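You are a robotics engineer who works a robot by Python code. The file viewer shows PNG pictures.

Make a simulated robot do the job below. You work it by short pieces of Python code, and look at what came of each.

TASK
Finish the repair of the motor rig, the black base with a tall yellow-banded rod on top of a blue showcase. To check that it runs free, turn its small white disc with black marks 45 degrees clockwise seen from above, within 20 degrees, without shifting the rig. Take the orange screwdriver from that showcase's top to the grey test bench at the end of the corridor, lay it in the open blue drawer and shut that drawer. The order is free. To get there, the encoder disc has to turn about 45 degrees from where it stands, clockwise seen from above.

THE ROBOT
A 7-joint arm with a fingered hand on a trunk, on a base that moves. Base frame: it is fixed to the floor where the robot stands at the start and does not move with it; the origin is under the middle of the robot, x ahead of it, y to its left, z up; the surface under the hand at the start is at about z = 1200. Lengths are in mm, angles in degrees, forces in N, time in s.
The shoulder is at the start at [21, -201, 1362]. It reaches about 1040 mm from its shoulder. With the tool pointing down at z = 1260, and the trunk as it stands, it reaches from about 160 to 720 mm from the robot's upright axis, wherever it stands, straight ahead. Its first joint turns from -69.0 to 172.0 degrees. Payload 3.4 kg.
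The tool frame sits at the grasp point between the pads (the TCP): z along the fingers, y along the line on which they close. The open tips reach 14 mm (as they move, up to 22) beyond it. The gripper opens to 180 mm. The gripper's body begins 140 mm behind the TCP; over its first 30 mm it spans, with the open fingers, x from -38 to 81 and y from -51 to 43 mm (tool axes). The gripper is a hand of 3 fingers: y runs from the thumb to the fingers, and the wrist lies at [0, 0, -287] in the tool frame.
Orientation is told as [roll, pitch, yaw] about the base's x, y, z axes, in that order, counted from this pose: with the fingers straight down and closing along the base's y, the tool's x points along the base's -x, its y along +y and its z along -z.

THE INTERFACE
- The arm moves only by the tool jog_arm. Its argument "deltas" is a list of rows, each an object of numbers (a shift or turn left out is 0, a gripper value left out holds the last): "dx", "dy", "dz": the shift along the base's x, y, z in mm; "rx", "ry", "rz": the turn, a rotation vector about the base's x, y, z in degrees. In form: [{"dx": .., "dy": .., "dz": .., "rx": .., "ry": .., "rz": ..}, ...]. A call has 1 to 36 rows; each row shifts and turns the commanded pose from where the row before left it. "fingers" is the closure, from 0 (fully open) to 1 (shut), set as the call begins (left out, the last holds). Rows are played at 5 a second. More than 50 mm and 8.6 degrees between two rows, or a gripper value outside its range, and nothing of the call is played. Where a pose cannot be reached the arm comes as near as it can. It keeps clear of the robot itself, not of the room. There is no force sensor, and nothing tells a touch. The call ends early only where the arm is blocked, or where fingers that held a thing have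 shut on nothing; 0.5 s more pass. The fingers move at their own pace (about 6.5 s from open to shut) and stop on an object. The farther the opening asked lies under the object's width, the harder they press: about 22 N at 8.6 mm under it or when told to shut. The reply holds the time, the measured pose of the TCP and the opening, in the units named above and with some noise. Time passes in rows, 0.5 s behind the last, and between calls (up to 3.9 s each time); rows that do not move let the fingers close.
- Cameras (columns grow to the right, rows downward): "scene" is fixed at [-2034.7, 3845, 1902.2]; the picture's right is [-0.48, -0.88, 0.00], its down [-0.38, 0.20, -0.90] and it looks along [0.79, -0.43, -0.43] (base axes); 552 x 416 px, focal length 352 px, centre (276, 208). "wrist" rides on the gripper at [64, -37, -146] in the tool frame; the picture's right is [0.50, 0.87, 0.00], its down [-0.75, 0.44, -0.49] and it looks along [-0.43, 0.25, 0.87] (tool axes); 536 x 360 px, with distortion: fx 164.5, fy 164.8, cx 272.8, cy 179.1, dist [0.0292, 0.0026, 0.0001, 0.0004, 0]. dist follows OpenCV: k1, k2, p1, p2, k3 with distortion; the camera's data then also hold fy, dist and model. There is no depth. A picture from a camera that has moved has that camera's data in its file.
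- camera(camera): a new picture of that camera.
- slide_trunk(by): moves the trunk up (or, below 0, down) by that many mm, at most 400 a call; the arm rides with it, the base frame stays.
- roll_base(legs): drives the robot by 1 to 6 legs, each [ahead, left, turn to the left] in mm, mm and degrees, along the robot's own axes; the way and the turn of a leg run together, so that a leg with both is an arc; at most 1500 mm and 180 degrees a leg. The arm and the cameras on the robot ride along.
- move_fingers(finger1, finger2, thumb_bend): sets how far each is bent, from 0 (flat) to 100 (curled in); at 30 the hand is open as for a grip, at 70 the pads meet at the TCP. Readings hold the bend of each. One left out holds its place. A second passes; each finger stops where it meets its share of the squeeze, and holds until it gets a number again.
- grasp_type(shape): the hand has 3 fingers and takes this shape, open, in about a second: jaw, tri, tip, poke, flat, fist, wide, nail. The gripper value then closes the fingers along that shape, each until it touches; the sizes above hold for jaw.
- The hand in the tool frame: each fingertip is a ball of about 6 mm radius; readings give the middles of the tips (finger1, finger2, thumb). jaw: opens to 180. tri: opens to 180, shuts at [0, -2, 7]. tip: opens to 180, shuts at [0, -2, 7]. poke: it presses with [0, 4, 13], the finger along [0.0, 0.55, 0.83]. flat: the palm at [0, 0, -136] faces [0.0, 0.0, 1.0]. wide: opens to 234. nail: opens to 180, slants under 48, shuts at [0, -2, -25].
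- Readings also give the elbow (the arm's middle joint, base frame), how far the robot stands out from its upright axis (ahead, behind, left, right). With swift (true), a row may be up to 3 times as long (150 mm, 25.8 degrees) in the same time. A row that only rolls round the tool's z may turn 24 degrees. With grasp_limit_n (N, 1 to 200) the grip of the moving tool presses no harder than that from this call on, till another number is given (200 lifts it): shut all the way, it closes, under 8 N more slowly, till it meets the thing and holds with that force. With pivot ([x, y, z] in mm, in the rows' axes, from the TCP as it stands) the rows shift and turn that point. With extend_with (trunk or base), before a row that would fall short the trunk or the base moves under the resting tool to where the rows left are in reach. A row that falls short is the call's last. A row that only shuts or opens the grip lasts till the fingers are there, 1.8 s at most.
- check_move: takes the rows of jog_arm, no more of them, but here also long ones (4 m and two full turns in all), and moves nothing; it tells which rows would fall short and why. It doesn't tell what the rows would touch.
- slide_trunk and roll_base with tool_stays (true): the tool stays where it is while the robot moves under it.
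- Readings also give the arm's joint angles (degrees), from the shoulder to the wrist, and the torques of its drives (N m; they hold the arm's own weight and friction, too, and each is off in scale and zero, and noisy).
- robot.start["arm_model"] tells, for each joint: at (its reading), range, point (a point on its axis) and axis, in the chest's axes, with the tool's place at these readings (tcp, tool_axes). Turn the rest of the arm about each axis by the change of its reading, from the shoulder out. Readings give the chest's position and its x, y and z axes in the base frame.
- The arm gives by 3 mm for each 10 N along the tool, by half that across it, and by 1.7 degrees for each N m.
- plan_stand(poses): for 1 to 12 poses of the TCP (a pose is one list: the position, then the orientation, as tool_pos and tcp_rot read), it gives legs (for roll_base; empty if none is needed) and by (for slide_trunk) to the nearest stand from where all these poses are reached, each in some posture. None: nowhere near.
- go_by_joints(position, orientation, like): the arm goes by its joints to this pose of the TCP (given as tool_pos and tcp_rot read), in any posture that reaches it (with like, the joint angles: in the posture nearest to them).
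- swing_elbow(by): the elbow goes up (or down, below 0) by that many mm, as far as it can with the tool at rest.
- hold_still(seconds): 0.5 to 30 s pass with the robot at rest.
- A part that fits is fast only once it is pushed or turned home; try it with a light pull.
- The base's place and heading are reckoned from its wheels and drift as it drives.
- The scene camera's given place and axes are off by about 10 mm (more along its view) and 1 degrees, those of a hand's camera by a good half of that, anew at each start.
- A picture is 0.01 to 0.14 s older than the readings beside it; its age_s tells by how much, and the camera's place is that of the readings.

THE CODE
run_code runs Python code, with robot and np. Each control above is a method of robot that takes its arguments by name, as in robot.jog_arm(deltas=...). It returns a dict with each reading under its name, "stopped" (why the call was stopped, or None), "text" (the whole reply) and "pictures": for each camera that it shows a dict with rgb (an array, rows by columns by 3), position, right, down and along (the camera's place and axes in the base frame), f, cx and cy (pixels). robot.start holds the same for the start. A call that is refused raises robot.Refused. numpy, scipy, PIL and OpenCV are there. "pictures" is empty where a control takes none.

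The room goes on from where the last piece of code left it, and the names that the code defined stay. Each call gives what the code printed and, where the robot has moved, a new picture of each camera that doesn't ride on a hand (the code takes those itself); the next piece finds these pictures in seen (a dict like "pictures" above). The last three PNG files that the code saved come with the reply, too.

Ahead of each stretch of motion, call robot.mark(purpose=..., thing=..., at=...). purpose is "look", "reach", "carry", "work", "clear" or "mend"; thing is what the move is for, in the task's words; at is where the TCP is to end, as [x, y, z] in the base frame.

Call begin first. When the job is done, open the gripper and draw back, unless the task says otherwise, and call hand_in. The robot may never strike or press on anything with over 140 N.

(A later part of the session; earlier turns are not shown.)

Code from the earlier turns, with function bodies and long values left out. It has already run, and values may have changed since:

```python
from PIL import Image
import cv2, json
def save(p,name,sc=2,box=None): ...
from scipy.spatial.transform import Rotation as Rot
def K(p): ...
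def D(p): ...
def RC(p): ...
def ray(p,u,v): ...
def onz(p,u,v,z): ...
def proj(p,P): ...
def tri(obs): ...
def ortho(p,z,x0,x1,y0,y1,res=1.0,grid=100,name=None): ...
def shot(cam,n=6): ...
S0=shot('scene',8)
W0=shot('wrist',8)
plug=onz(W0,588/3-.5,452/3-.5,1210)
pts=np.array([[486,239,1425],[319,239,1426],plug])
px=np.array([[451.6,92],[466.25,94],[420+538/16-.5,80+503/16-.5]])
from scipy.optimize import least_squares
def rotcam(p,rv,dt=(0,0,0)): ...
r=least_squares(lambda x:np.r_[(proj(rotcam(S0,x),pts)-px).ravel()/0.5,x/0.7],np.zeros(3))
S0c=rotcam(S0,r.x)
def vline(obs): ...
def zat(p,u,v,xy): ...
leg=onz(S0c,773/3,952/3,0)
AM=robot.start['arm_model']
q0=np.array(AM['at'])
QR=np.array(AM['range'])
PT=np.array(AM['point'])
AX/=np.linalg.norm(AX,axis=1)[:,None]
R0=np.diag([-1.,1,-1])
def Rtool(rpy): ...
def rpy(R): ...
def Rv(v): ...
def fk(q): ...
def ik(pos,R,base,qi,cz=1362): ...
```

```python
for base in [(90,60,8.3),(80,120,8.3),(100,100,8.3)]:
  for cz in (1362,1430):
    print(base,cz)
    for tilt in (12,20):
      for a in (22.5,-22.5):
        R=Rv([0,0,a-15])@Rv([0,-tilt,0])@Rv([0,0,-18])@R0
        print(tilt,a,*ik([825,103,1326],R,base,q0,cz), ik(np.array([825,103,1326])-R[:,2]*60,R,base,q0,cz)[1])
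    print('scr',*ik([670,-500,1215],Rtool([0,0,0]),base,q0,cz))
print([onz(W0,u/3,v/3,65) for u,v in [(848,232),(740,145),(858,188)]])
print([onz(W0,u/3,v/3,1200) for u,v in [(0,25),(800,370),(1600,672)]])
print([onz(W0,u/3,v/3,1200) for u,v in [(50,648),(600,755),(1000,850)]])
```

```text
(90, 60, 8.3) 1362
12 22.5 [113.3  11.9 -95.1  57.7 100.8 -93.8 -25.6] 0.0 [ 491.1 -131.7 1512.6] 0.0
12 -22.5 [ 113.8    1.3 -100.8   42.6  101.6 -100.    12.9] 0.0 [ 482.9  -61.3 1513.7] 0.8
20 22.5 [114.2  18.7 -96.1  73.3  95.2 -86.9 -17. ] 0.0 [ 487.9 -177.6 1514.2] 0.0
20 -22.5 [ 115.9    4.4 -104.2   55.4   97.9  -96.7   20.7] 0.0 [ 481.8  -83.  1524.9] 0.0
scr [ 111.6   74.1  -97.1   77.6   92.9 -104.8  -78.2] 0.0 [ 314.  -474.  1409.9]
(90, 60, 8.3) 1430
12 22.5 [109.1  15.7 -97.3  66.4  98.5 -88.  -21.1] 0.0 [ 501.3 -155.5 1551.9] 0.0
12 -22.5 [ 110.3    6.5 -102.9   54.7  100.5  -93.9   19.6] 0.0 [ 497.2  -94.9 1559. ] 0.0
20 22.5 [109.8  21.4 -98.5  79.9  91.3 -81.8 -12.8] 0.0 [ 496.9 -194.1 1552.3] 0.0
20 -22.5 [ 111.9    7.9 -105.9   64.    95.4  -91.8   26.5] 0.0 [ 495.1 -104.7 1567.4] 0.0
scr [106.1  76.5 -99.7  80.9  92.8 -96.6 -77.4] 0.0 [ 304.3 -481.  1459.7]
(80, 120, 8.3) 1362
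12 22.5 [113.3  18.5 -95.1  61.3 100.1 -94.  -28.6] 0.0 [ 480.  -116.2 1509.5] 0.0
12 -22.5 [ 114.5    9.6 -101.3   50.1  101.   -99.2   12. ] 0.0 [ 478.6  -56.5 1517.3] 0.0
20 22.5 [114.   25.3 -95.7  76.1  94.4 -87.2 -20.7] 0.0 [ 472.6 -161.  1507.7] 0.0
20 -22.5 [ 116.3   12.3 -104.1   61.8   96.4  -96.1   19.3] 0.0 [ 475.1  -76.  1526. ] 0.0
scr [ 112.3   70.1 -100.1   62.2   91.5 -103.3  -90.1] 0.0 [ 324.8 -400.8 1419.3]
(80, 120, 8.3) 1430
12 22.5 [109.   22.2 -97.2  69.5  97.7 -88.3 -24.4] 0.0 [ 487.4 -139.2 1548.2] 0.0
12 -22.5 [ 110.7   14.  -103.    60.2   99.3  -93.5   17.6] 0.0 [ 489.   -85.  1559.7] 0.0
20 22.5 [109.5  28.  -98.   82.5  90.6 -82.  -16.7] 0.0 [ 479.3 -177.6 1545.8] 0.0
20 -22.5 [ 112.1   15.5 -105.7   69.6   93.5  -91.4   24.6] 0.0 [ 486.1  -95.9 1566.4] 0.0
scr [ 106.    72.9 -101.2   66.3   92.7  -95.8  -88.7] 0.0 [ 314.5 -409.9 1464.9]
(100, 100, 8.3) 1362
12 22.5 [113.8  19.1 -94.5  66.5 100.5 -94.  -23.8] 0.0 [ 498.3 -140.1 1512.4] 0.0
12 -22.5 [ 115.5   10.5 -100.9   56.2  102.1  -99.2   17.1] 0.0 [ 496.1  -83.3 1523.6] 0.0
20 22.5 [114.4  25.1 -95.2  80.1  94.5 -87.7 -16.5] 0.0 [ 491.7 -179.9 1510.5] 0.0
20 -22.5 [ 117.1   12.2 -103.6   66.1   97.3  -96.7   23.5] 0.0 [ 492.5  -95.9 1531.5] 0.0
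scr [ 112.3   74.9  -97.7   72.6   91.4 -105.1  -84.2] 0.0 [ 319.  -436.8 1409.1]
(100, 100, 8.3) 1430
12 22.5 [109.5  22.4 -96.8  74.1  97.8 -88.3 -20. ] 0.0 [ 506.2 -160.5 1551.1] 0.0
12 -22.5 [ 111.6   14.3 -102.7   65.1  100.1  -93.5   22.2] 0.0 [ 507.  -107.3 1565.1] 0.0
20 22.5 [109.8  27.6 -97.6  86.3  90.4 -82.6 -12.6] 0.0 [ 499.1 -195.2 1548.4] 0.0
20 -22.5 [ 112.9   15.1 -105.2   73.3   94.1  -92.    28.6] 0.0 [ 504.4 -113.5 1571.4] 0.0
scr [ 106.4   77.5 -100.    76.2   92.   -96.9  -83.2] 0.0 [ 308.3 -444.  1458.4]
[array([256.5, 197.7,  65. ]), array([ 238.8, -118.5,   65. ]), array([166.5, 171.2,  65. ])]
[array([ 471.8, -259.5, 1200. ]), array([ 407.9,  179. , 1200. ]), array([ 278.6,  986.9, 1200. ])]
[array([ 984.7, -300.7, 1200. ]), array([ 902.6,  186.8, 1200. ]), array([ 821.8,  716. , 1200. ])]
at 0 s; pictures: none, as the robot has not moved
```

```python
def show(r,keys=('stopped','time_s','tool_pos','tcp_rot','finger_gap','bend','fingertips','joint angles','joint torques','elbow','robot x, y, heading','chest position')):
    for k in keys: print(k,r.get(k))
robot.mark(purpose='reach',thing='white encoder disc of the motor rig',at=[457,316,1432])
r=robot.roll_base(legs=[[90,62,8.5]]); print(r['text']); last=r
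W1=shot('wrist'); save(W1,'w.png',3)
```

```text
time_s: 2.1
tool_pos: [451.9, 316.7, 1431.0]
tcp_rot: [0.2, 0.1, 8.6]
finger_gap: 179.9
shape: jaw
bend: [30.0, 30.0, 30.0]
fingertips: [[83.3, 48.2, 6.3], [-83.5, 48.2, 7.6], [0.0, -95.7, 7.1]]
joint angles: [127.9, -3.2, -75.4, 78.8, 126.1, -106.3, 2.4]
joint torques: [17.64, 7.49, 5.55, -5.23, -0.84, -0.12, -0.07]
elbow: [422.0, -30.4, 1603.0]
trunk travel left (down, up): [-467.0, 75.0]
robot x, y, heading: [81.4, 69.3, 9.0]
stands out: [494.0, 289.0, 267.0, 264.0]
chest position: [88.3, 68.4, 1360.8]
chest axes: [[0.9885, 0.1511, -0.0055], [-0.1511, 0.9885, 0.0009], [0.0056, 0.0, 1.0]]
at 2 s; pictures: scene, w.png
```

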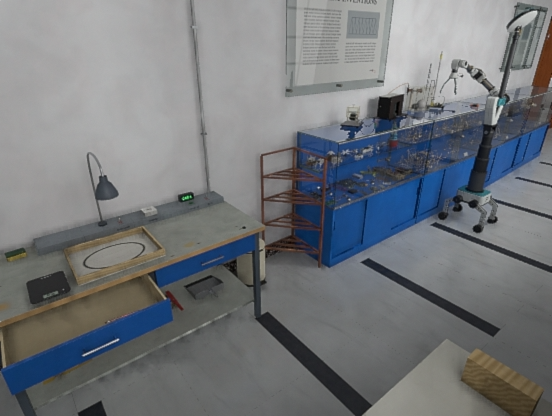

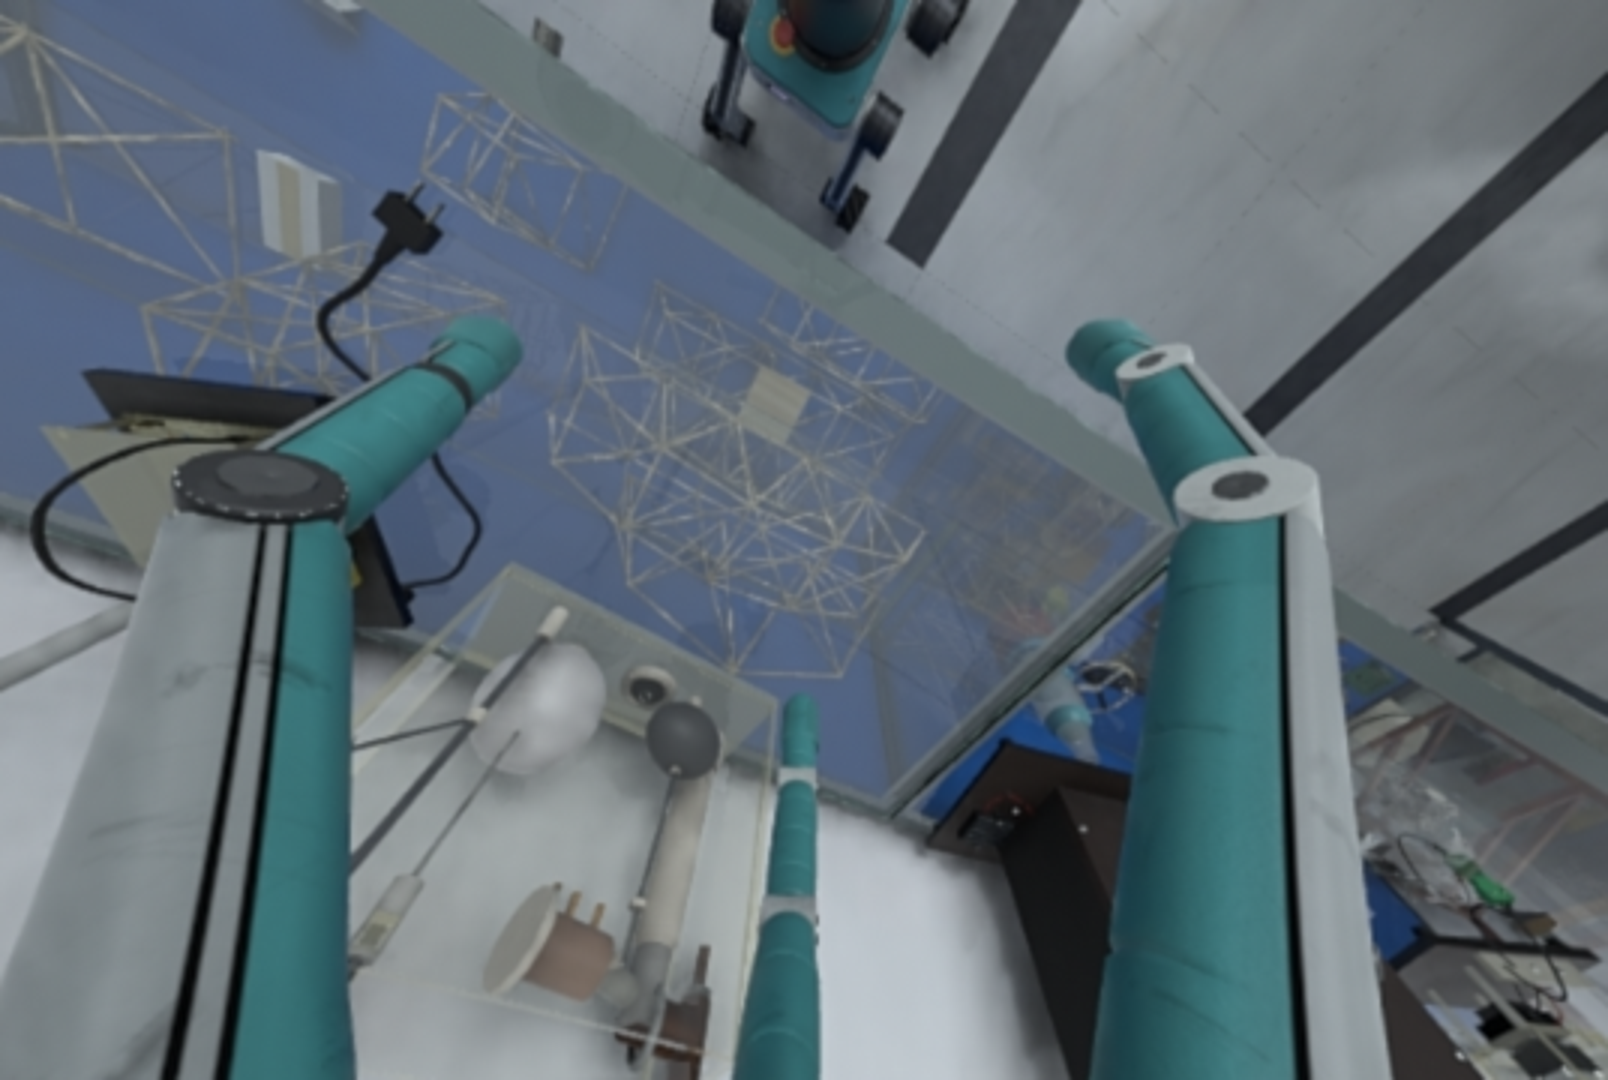

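```python
def cur():
    return np.array(last['tool_pos'],float),Rtool(last['tcp_rot'])
def rows_to(p0,Ra,p1,Rb,step=30,astep=5,n=None,ease=True):
    dp=np.array(p1,float)-p0; rv=np.degrees(Rot.from_matrix(Rb@Ra.T).as_rotvec())
    if n is None: n=int(max(2,np.ceil(max(np.linalg.norm(dp)/step,np.linalg.norm(rv)/astep))+(1 if ease else 0)))
    w=np.ones(n)
    if ease and n>=3: w[0]=w[-1]=0.5
    w/=w.sum()
    return [dict(zip(['dx','dy','dz','rx','ry','rz'],[float(x) for x in np.r_[dp*k,rv*k]])) for k in w]
def goto(p1,R1=None,step=30,astep=5,n=None,**kw):
    global last
    p,R=cur(); R1=R if R1 is None else R1
    rows=rows_to(p,R,p1,R1,step,astep,n)
    last=robot.jog_arm(deltas=rows,**kw); 
    if last['stopped']: print(last['text'])
    else: show(last)
    return last
robot.mark(purpose='reach',thing='white encoder disc of the motor rig',at=[660,120,1410])
goto([660,120,1410],Rv([0,0,0])@Rv([0,-10,0])@Rv([0,0,-22])@R0,fingers=0.3)
W2=shot('wrist'); save(W2,'w.png',3)
```

```text
stopped None
time_s 5.8
tool_pos [658.7, 120.8, 1410.4]
tcp_rot [3.8, -9.3, -22.2]
finger_gap 123.7
bend [42.0, 42.0, 43.0]
fingertips [[58.9, 35.2, 7.1], [-60.0, 34.9, 6.8], [-0.4, -69.5, 6.8]]
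joint angles [127.8, 20.8, -92.1, 86.6, 114.8, -100.6, 7.7]
joint torques [20.1, 0.15, 5.97, -5.94, -1.0, -0.17, -0.18]
elbow [443.0, -187.2, 1586.6]
robot x, y, heading [81.4, 69.1, 9.0]
chest position [88.7, 64.8, 1361.0]
at 6 s; pictures: scene, w.png
```

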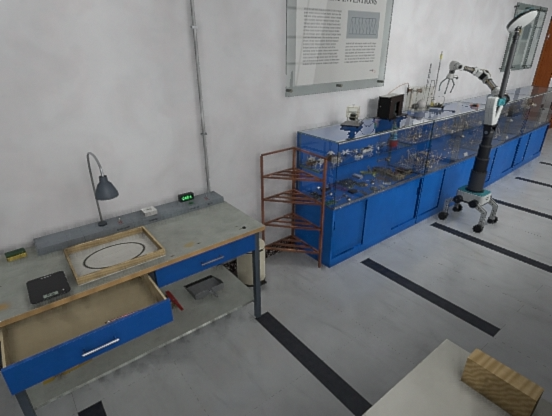

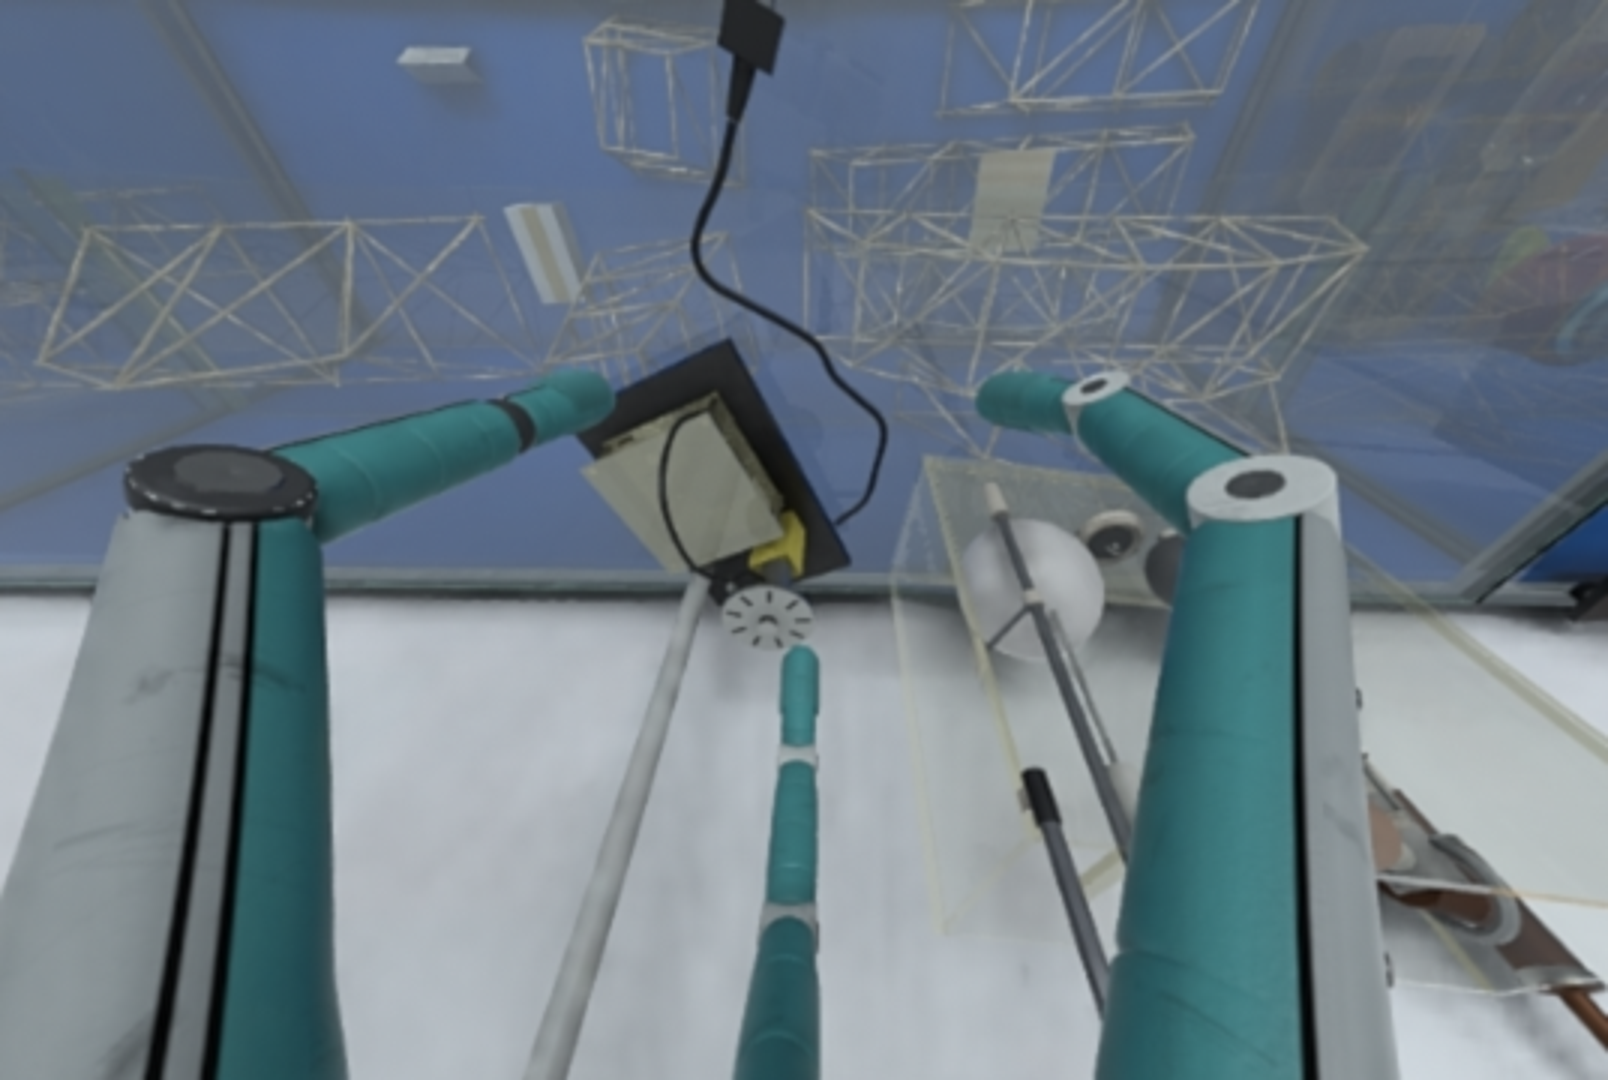

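```python
def crop(p,box,sc,name,step=10):
    im=Image.fromarray(np.asarray(p['rgb']).astype(np.uint8)).crop(box); im=np.array(im.resize((im.width*sc,im.height*sc),Image.BICUBIC))
    for u in range((box[0]//step+1)*step,box[2],step):
        x=int((u-box[0]+.5)*sc); cv2.line(im,(x,0),(x,8),(255,0,0),1); cv2.putText(im,str(u),(x-12,22),0,0.45,(255,0,0),1)
        for v in range((box[1]//step+1)*step,box[3],step):
            cv2.circle(im,(x,int((v-box[1]+.5)*sc)),1,(255,0,0),-1)
    for v in range((box[1]//step+1)*step,box[3],step):
        y=int((v-box[1]+.5)*sc); cv2.putText(im,str(v),(2,y+4),0,0.45,(255,0,0),1)
    Image.fromarray(im).save(name)
crop(W2,(185,105,315,235),9,'a.png'); crop(W0,(110,180,240,290),9,'b.png'); crop(W1,(0,50,180,240),6,'c.png')
print('disc',tri([(W0,156.7,267.5),(W2,768/3-.5,618/3-.5)]))
print('plug',tri([(W0,588/3-.5,452/3-.5),(W2,752/3-.5,33/3-.5)]),tri([(W1,407/3-.5,222/3-.5),(W2,752/3-.5,33/3-.5)]))
print('plate corner',tri([(W0,118.5,216.5),(W2,582/3-.5,469/3-.5)]),tri([(W1,40/3-.5,427/3-.5),(W2,582/3-.5,469/3-.5)]))
print('box corner',tri([(W0,665/3-.5,683/3-.5),(W2,925/3-.5,455/3-.5)]),tri([(W1,510/3-.5,563/3-.5),(W2,925/3-.5,455/3-.5)]))
print('rod',vline([(W1,20/3,665/3),(W2,550/3,1070/3)]),vline([(W1,120/3,615/3),(W2,690/3,610/3)]))
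```

```text
disc (array([ 792.8,  106.2, 1341.7]), [0.5, 0.5])
plug (array([ 536.9,   67.2, 1220. ]), [1.0, 1.0]) (array([ 537.1,   68.1, 1217.5]), [0.4, 0.4])
plate corner (array([ 738.8,  -16.4, 1288.7]), [1.1, 1.1]) (array([ 743.2,  -17.4, 1283.2]), [0.9, 0.9])
box corner (array([ 732.9,  204.6, 1222. ]), [0.3, 0.3]) (array([ 736.4,  206.9, 1216.8]), [0.7, 0.7])
rod [838.1  51.9] [838.  51.]
at 6 s; pictures: a.png, b.png, c.png
```

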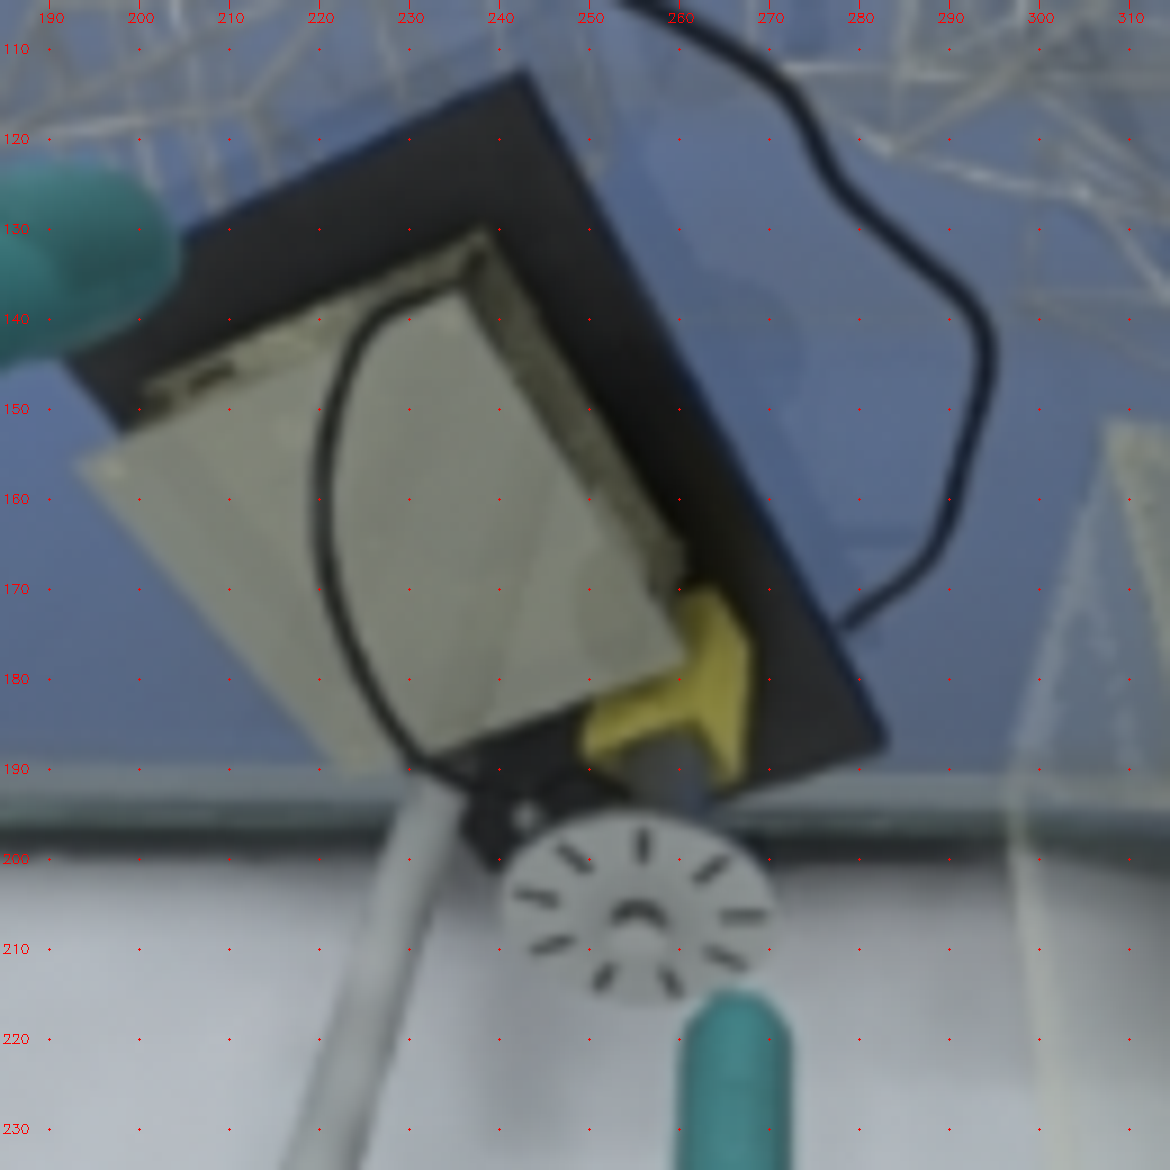

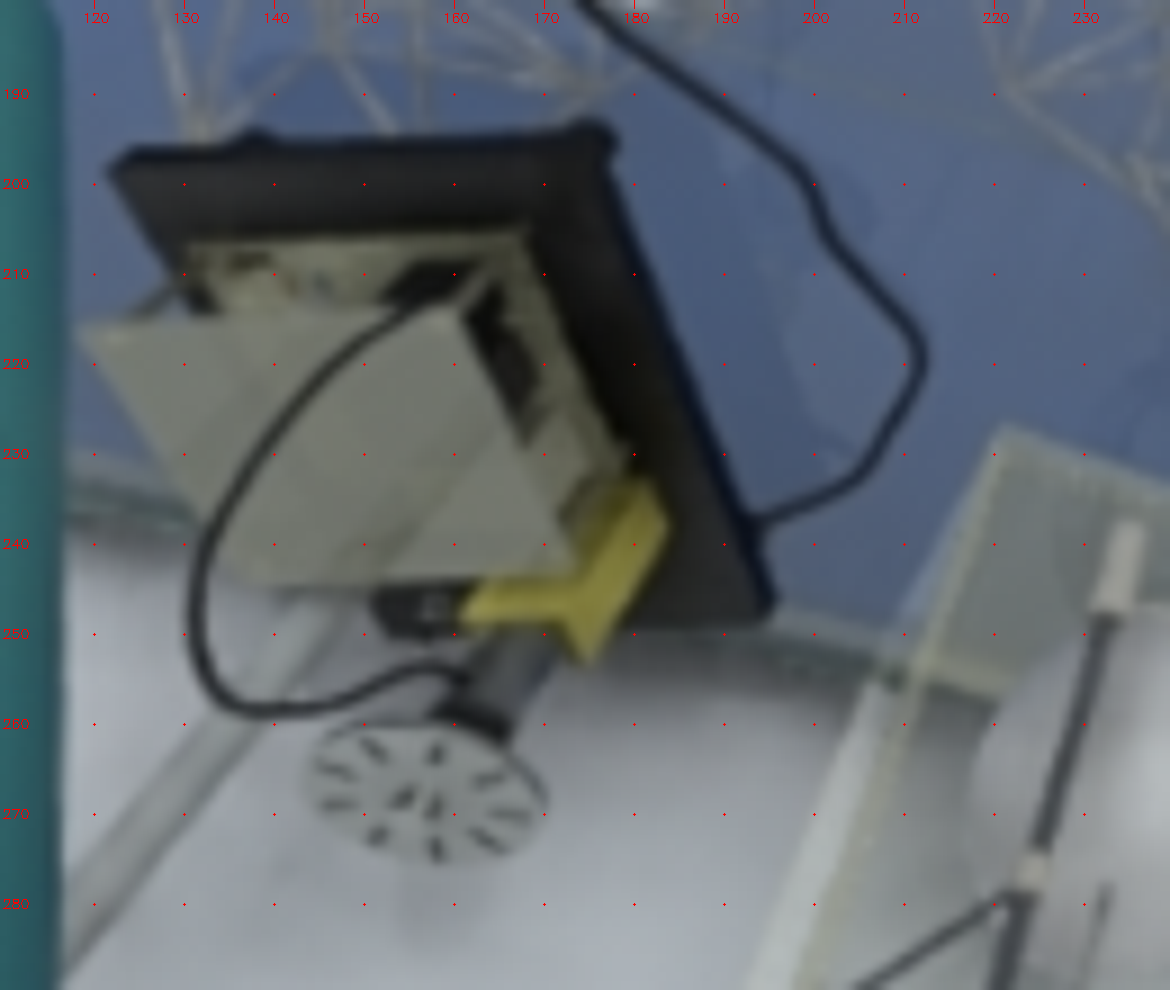

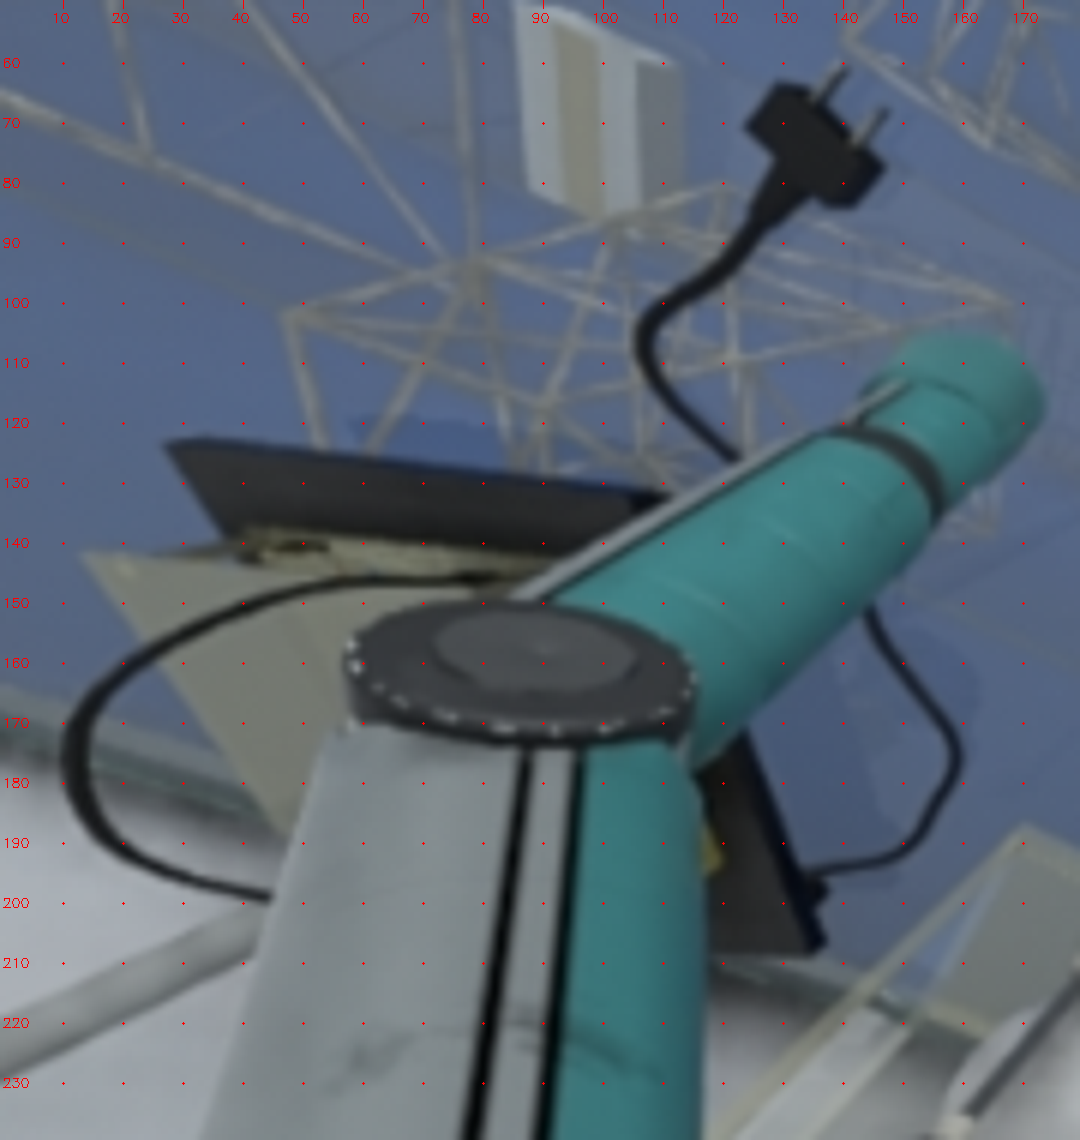

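```python
c2=np.array([(235,136),(226,139.5),(222,148),(220.3,160),(222,173),(226,182),(231,189),(237,193)])
c0=np.array([(157,213),(148,218),(141,226),(134,236),(131.5,246),(132.5,255),(137,258.5),(146,258),(155,253.7),(161,255)])
from scipy.interpolate import interp1d
dense=interp1d(np.arange(len(c0)),c0,axis=0)(np.linspace(0,len(c0)-1,200))
c1=np.array([(80,145.5),(60,146.5),(40,150),(22,160),(13,170),(12.5,182),(20,192),(32,196.5),(44,199)])
dense1=interp1d(np.arange(len(c1)),c1,axis=0)(np.linspace(0,len(c1)-1,200))
for u,v in c2:
    zs=np.arange(1260,1400,1.);P=np.array([onz(W2,u,v,z) for z in zs])
    e0=np.linalg.norm(proj(W0,P)[:,None]-dense[None],axis=2).min(1); e1=np.linalg.norm(proj(W1,P)[:,None]-dense1[None],axis=2).min(1)
    i=np.argmin(e0+0.3*e1); print(P[i],e0[i].round(1),e1[i].round(1))
def tips(r): return np.array(r['tool_pos'])+np.array(r['fingertips'])@Rtool(r['tcp_rot']).T
r2=robot.camera(camera='wrist'); print(r2.keys())
print(proj(W2,tips(last)),proj(W0,tips(robot.start)))
def overlay(p,r,name,sc=6,box=(140,90,400,260),extra=None):
    im=Image.fromarray(np.asarray(p['rgb']).astype(np.uint8)).crop(box); im=np.array(im.resize((im.width*sc,im.height*sc),Image.BICUBIC))
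    for T in tips(r):
        d=T-p['position']; d/=np.linalg.norm(d); a=np.cross(d,[0,1,0.3]);a/=np.linalg.norm(a);b=np.cross(d,a)
        t=np.linspace(0,2*np.pi,40); uv=proj(p,T+6*(np.outer(np.cos(t),a)+np.outer(np.sin(t),b)))
        cv2.polylines(im,[((uv-box[:2]+.5)*sc).astype(np.int32)],True,(255,0,0),1)
    if extra is not None:
        for E in extra: cv2.polylines(im,[((proj(p,E)-box[:2]+.5)*sc).astype(np.int32)],False,(255,255,0),1)
    Image.fromarray(im).save(name)
overlay(W2,last,'a.png'); overlay(W0,robot.start,'b.png'); L2=last
ortho(W2,1340,740,860,40,170,0.15,20,name='o.png')
```

```text
[ 687.2   59.8 1291. ] 2.9 0.3
[ 690.5   47.5 1301. ] 0.1 2.4
[ 699.8   43.8 1313. ] 0.1 0.5
[ 704.8   47.8 1339. ] 1.3 0.1
[ 717.5   53.2 1353. ] 1.4 0.4
[ 727.7   60.2 1360. ] 1.4 0.9
[ 738.8   67.7 1362. ] 0.2 2.2
[ 759.    74.3 1349. ] 0.1 0.3
dict_keys(['stopped', 'text', 'taken', 'pictures'])
[[336.8 134.4]
 [272.5 218. ]
 [207.1 133.3]] [[367.  119. ]
 [272.3 233.5]
 [178.7 118.9]]
at 6 s; pictures: a.png, b.png, o.png
```

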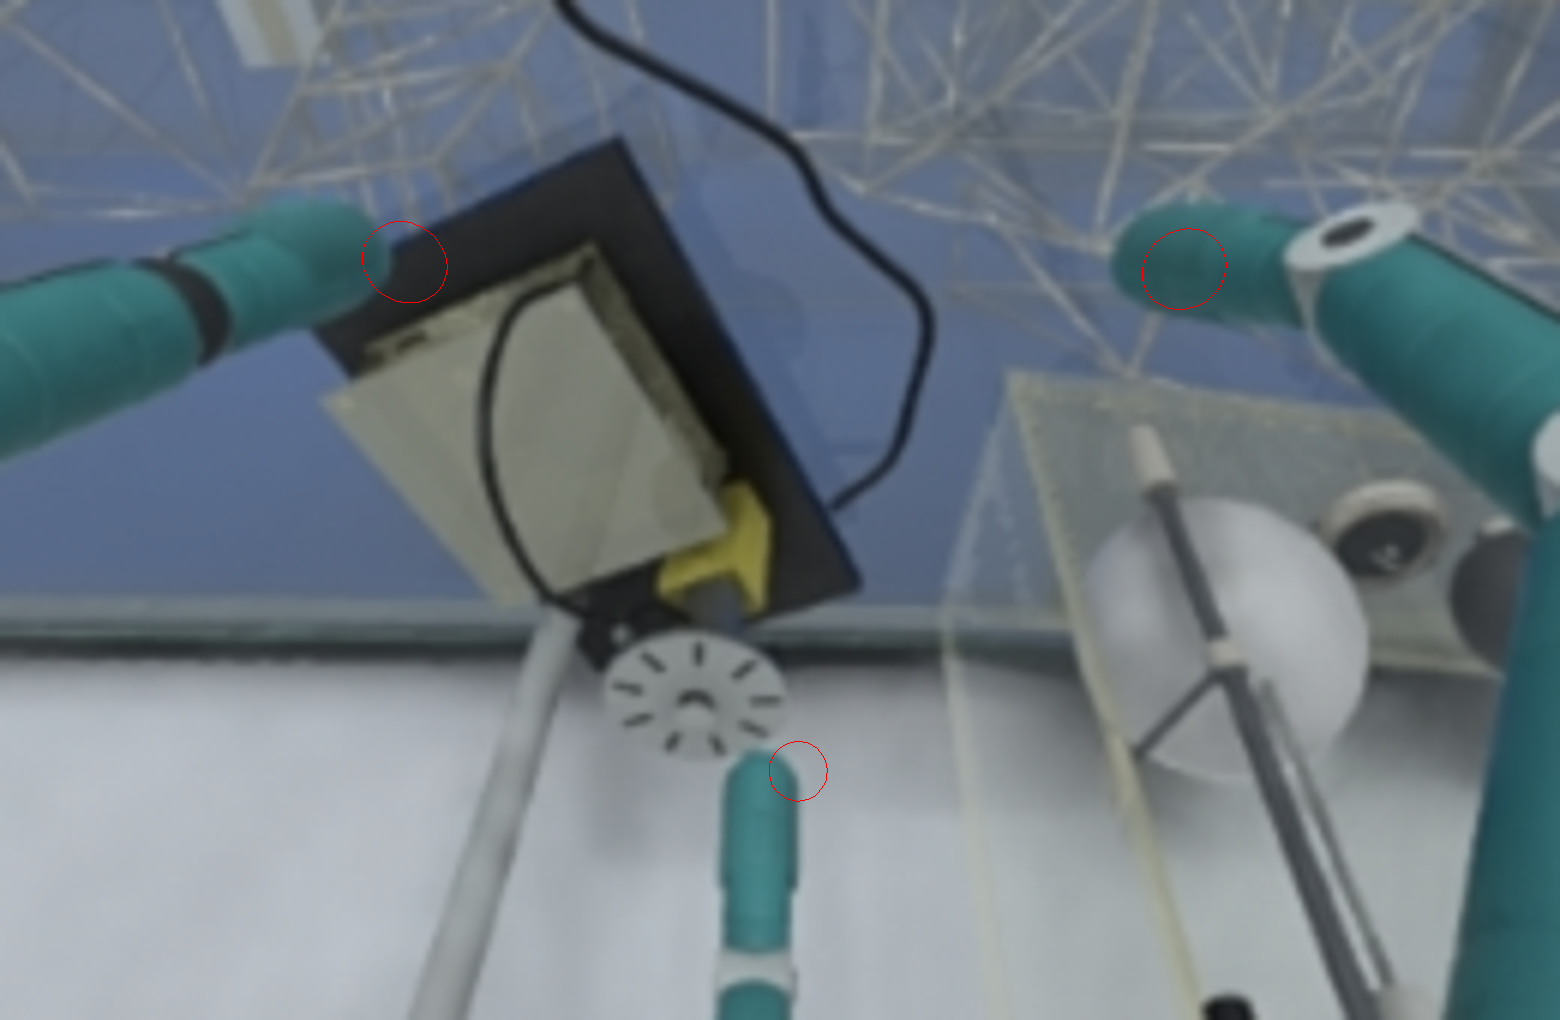

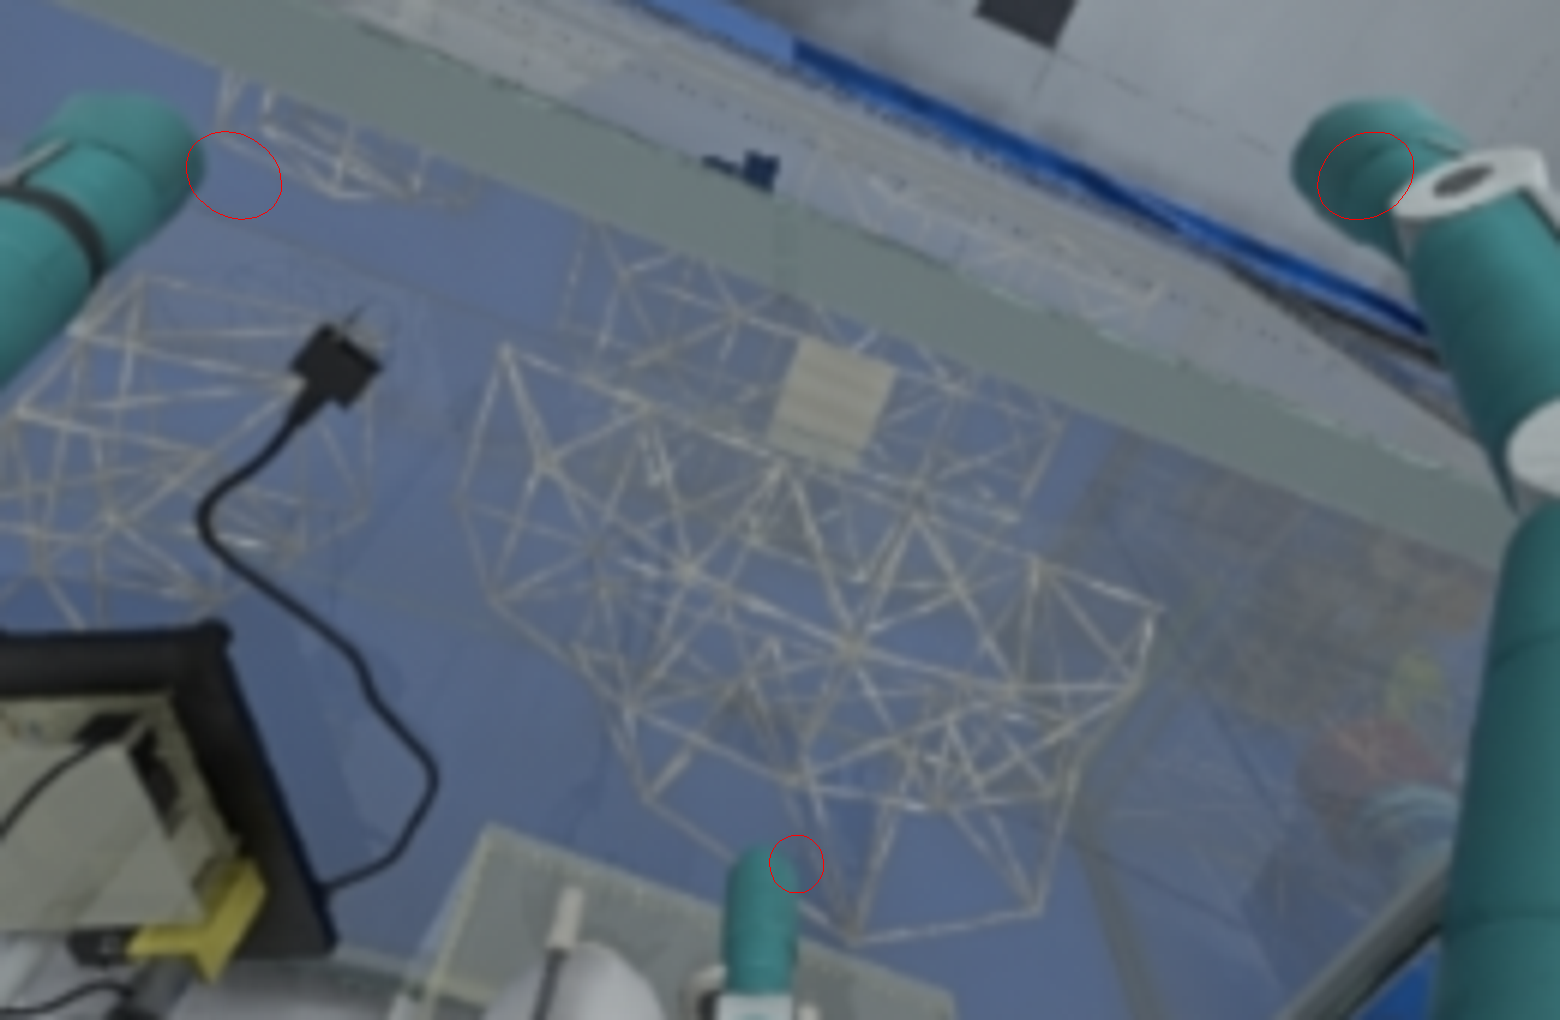

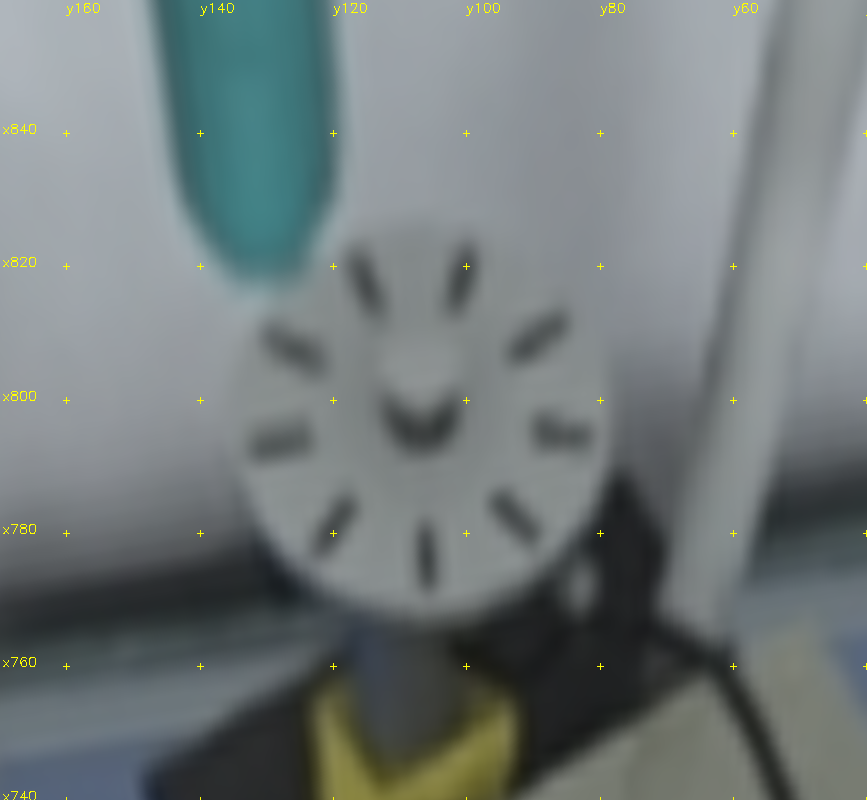

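```python
def tealness(p):
    a=np.asarray(p['rgb'],float); return (a[...,1]-a[...,0])/(a[...,1]+a[...,0]+1)
from scipy.ndimage import map_coordinates
def tip_outline(p,c,ang,span=70,rmax=18):
    T=tealness(p); out=[]
    for a in np.radians(np.linspace(ang-span,ang+span,11)):
        rr=np.arange(0,rmax,0.1); u=c[0]+rr*np.cos(a); v=c[1]+rr*np.sin(a)
        s=map_coordinates(T,[v,u],order=1); th=(s[:20].mean()+np.median(s[-30:]))/2
        i=np.argmax(s<th); out.append((u[i],v[i]))
    return np.array(out)
TO=[(robot.start['fingertips'][0],tip_outline(W0,(365,117),200,60)),(robot.start['fingertips'][1],tip_outline(W0,(266,237),-90,60,12)),(robot.start['fingertips'][2],tip_outline(W0,(163,116),-20,60)),
    (L2['fingertips'][0],tip_outline(W2,(334,132),180,60)),(L2['fingertips'][1],tip_outline(W2,(266,220),-90,60,12)),(L2['fingertips'][2],tip_outline(W2,(195,132),-20,45))]
# nominal camera in tool frame
Rt=Rtool(L2['tcp_rot']); CP=Rt.T@(W2['position']-np.array(L2['tool_pos'])); CR=RC(W2)@Rt
print(CP,CR.round(4).tolist())
Rt=Rtool(robot.start['tcp_rot']); print(Rt.T@(W0['position']-np.array(robot.start['tool_pos'])),(RC(W0)@Rt).round(4).tolist())
for T,o in TO: print(T,o.round(1).tolist())
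crop(W0,(140,90,400,360),5,'a.png',20);crop(W1,(100,50,360,320),5,'b.png',20);crop(W2,(180,0,470,270),5,'c.png',20)
```

```text
[  63.4  -36.1 -147.5] [[0.5009, 0.8655, 0.0003], [-0.7536, 0.4364, -0.4916], [-0.4256, 0.246, 0.8708]]
[  64.6  -36.8 -147.6] [[0.5009, 0.8655, 0.0], [-0.753, 0.4359, -0.4929], [-0.4267, 0.2468, 0.87]]
[83.3, 48.2, 6.3] [[358.2, 122.7], [356.7, 121.4], [355.6, 119.7], [355.3, 117.7], [355.6, 115.7], [356.4, 113.9], [357.5, 112.3], [358.5, 110.7], [359.8, 109.3], [361.4, 108.2], [363.3, 107.4]]
[-83.5, 48.2, 7.6] [[261.8, 234.6], [262.3, 233.7], [263.0, 232.9], [263.7, 231.8], [264.7, 230.9], [266.0, 230.6], [267.4, 230.6], [268.7, 231.0], [269.8, 231.8], [270.7, 232.8], [271.5, 233.8]]
[0.0, -95.7, 7.1] [[164.7, 106.2], [166.7, 106.9], [168.4, 108.0], [170.0, 109.3], [171.4, 110.8], [172.3, 112.6], [173.2, 114.6], [173.3, 116.7], [173.0, 118.9], [171.9, 120.7], [170.5, 122.3]]
[58.9, 35.2, 7.1] [[329.6, 139.7], [327.8, 138.8], [326.3, 137.6], [325.2, 135.9], [324.9, 133.9], [325.7, 132.0], [326.2, 130.3], [327.1, 128.9], [327.8, 127.5], [328.8, 126.2], [330.1, 125.2]]
[-60.0, 34.9, 6.8] [[261.9, 217.6], [262.6, 216.9], [263.2, 216.2], [264.0, 215.4], [265.0, 215.1], [266.0, 215.0], [267.0, 215.1], [268.1, 215.2], [269.1, 215.7], [269.9, 216.5], [270.7, 217.3]]
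[-0.4, -69.5, 6.8] [[198.6, 124.2], [199.7, 125.0], [200.6, 126.0], [201.5, 126.9], [202.3, 127.9], [203.0, 129.1], [203.8, 130.3], [205.1, 131.6], [204.7, 133.2], [204.2, 134.6], [203.8, 136.1]]
at 6 s; pictures: a.png, b.png, c.png
```

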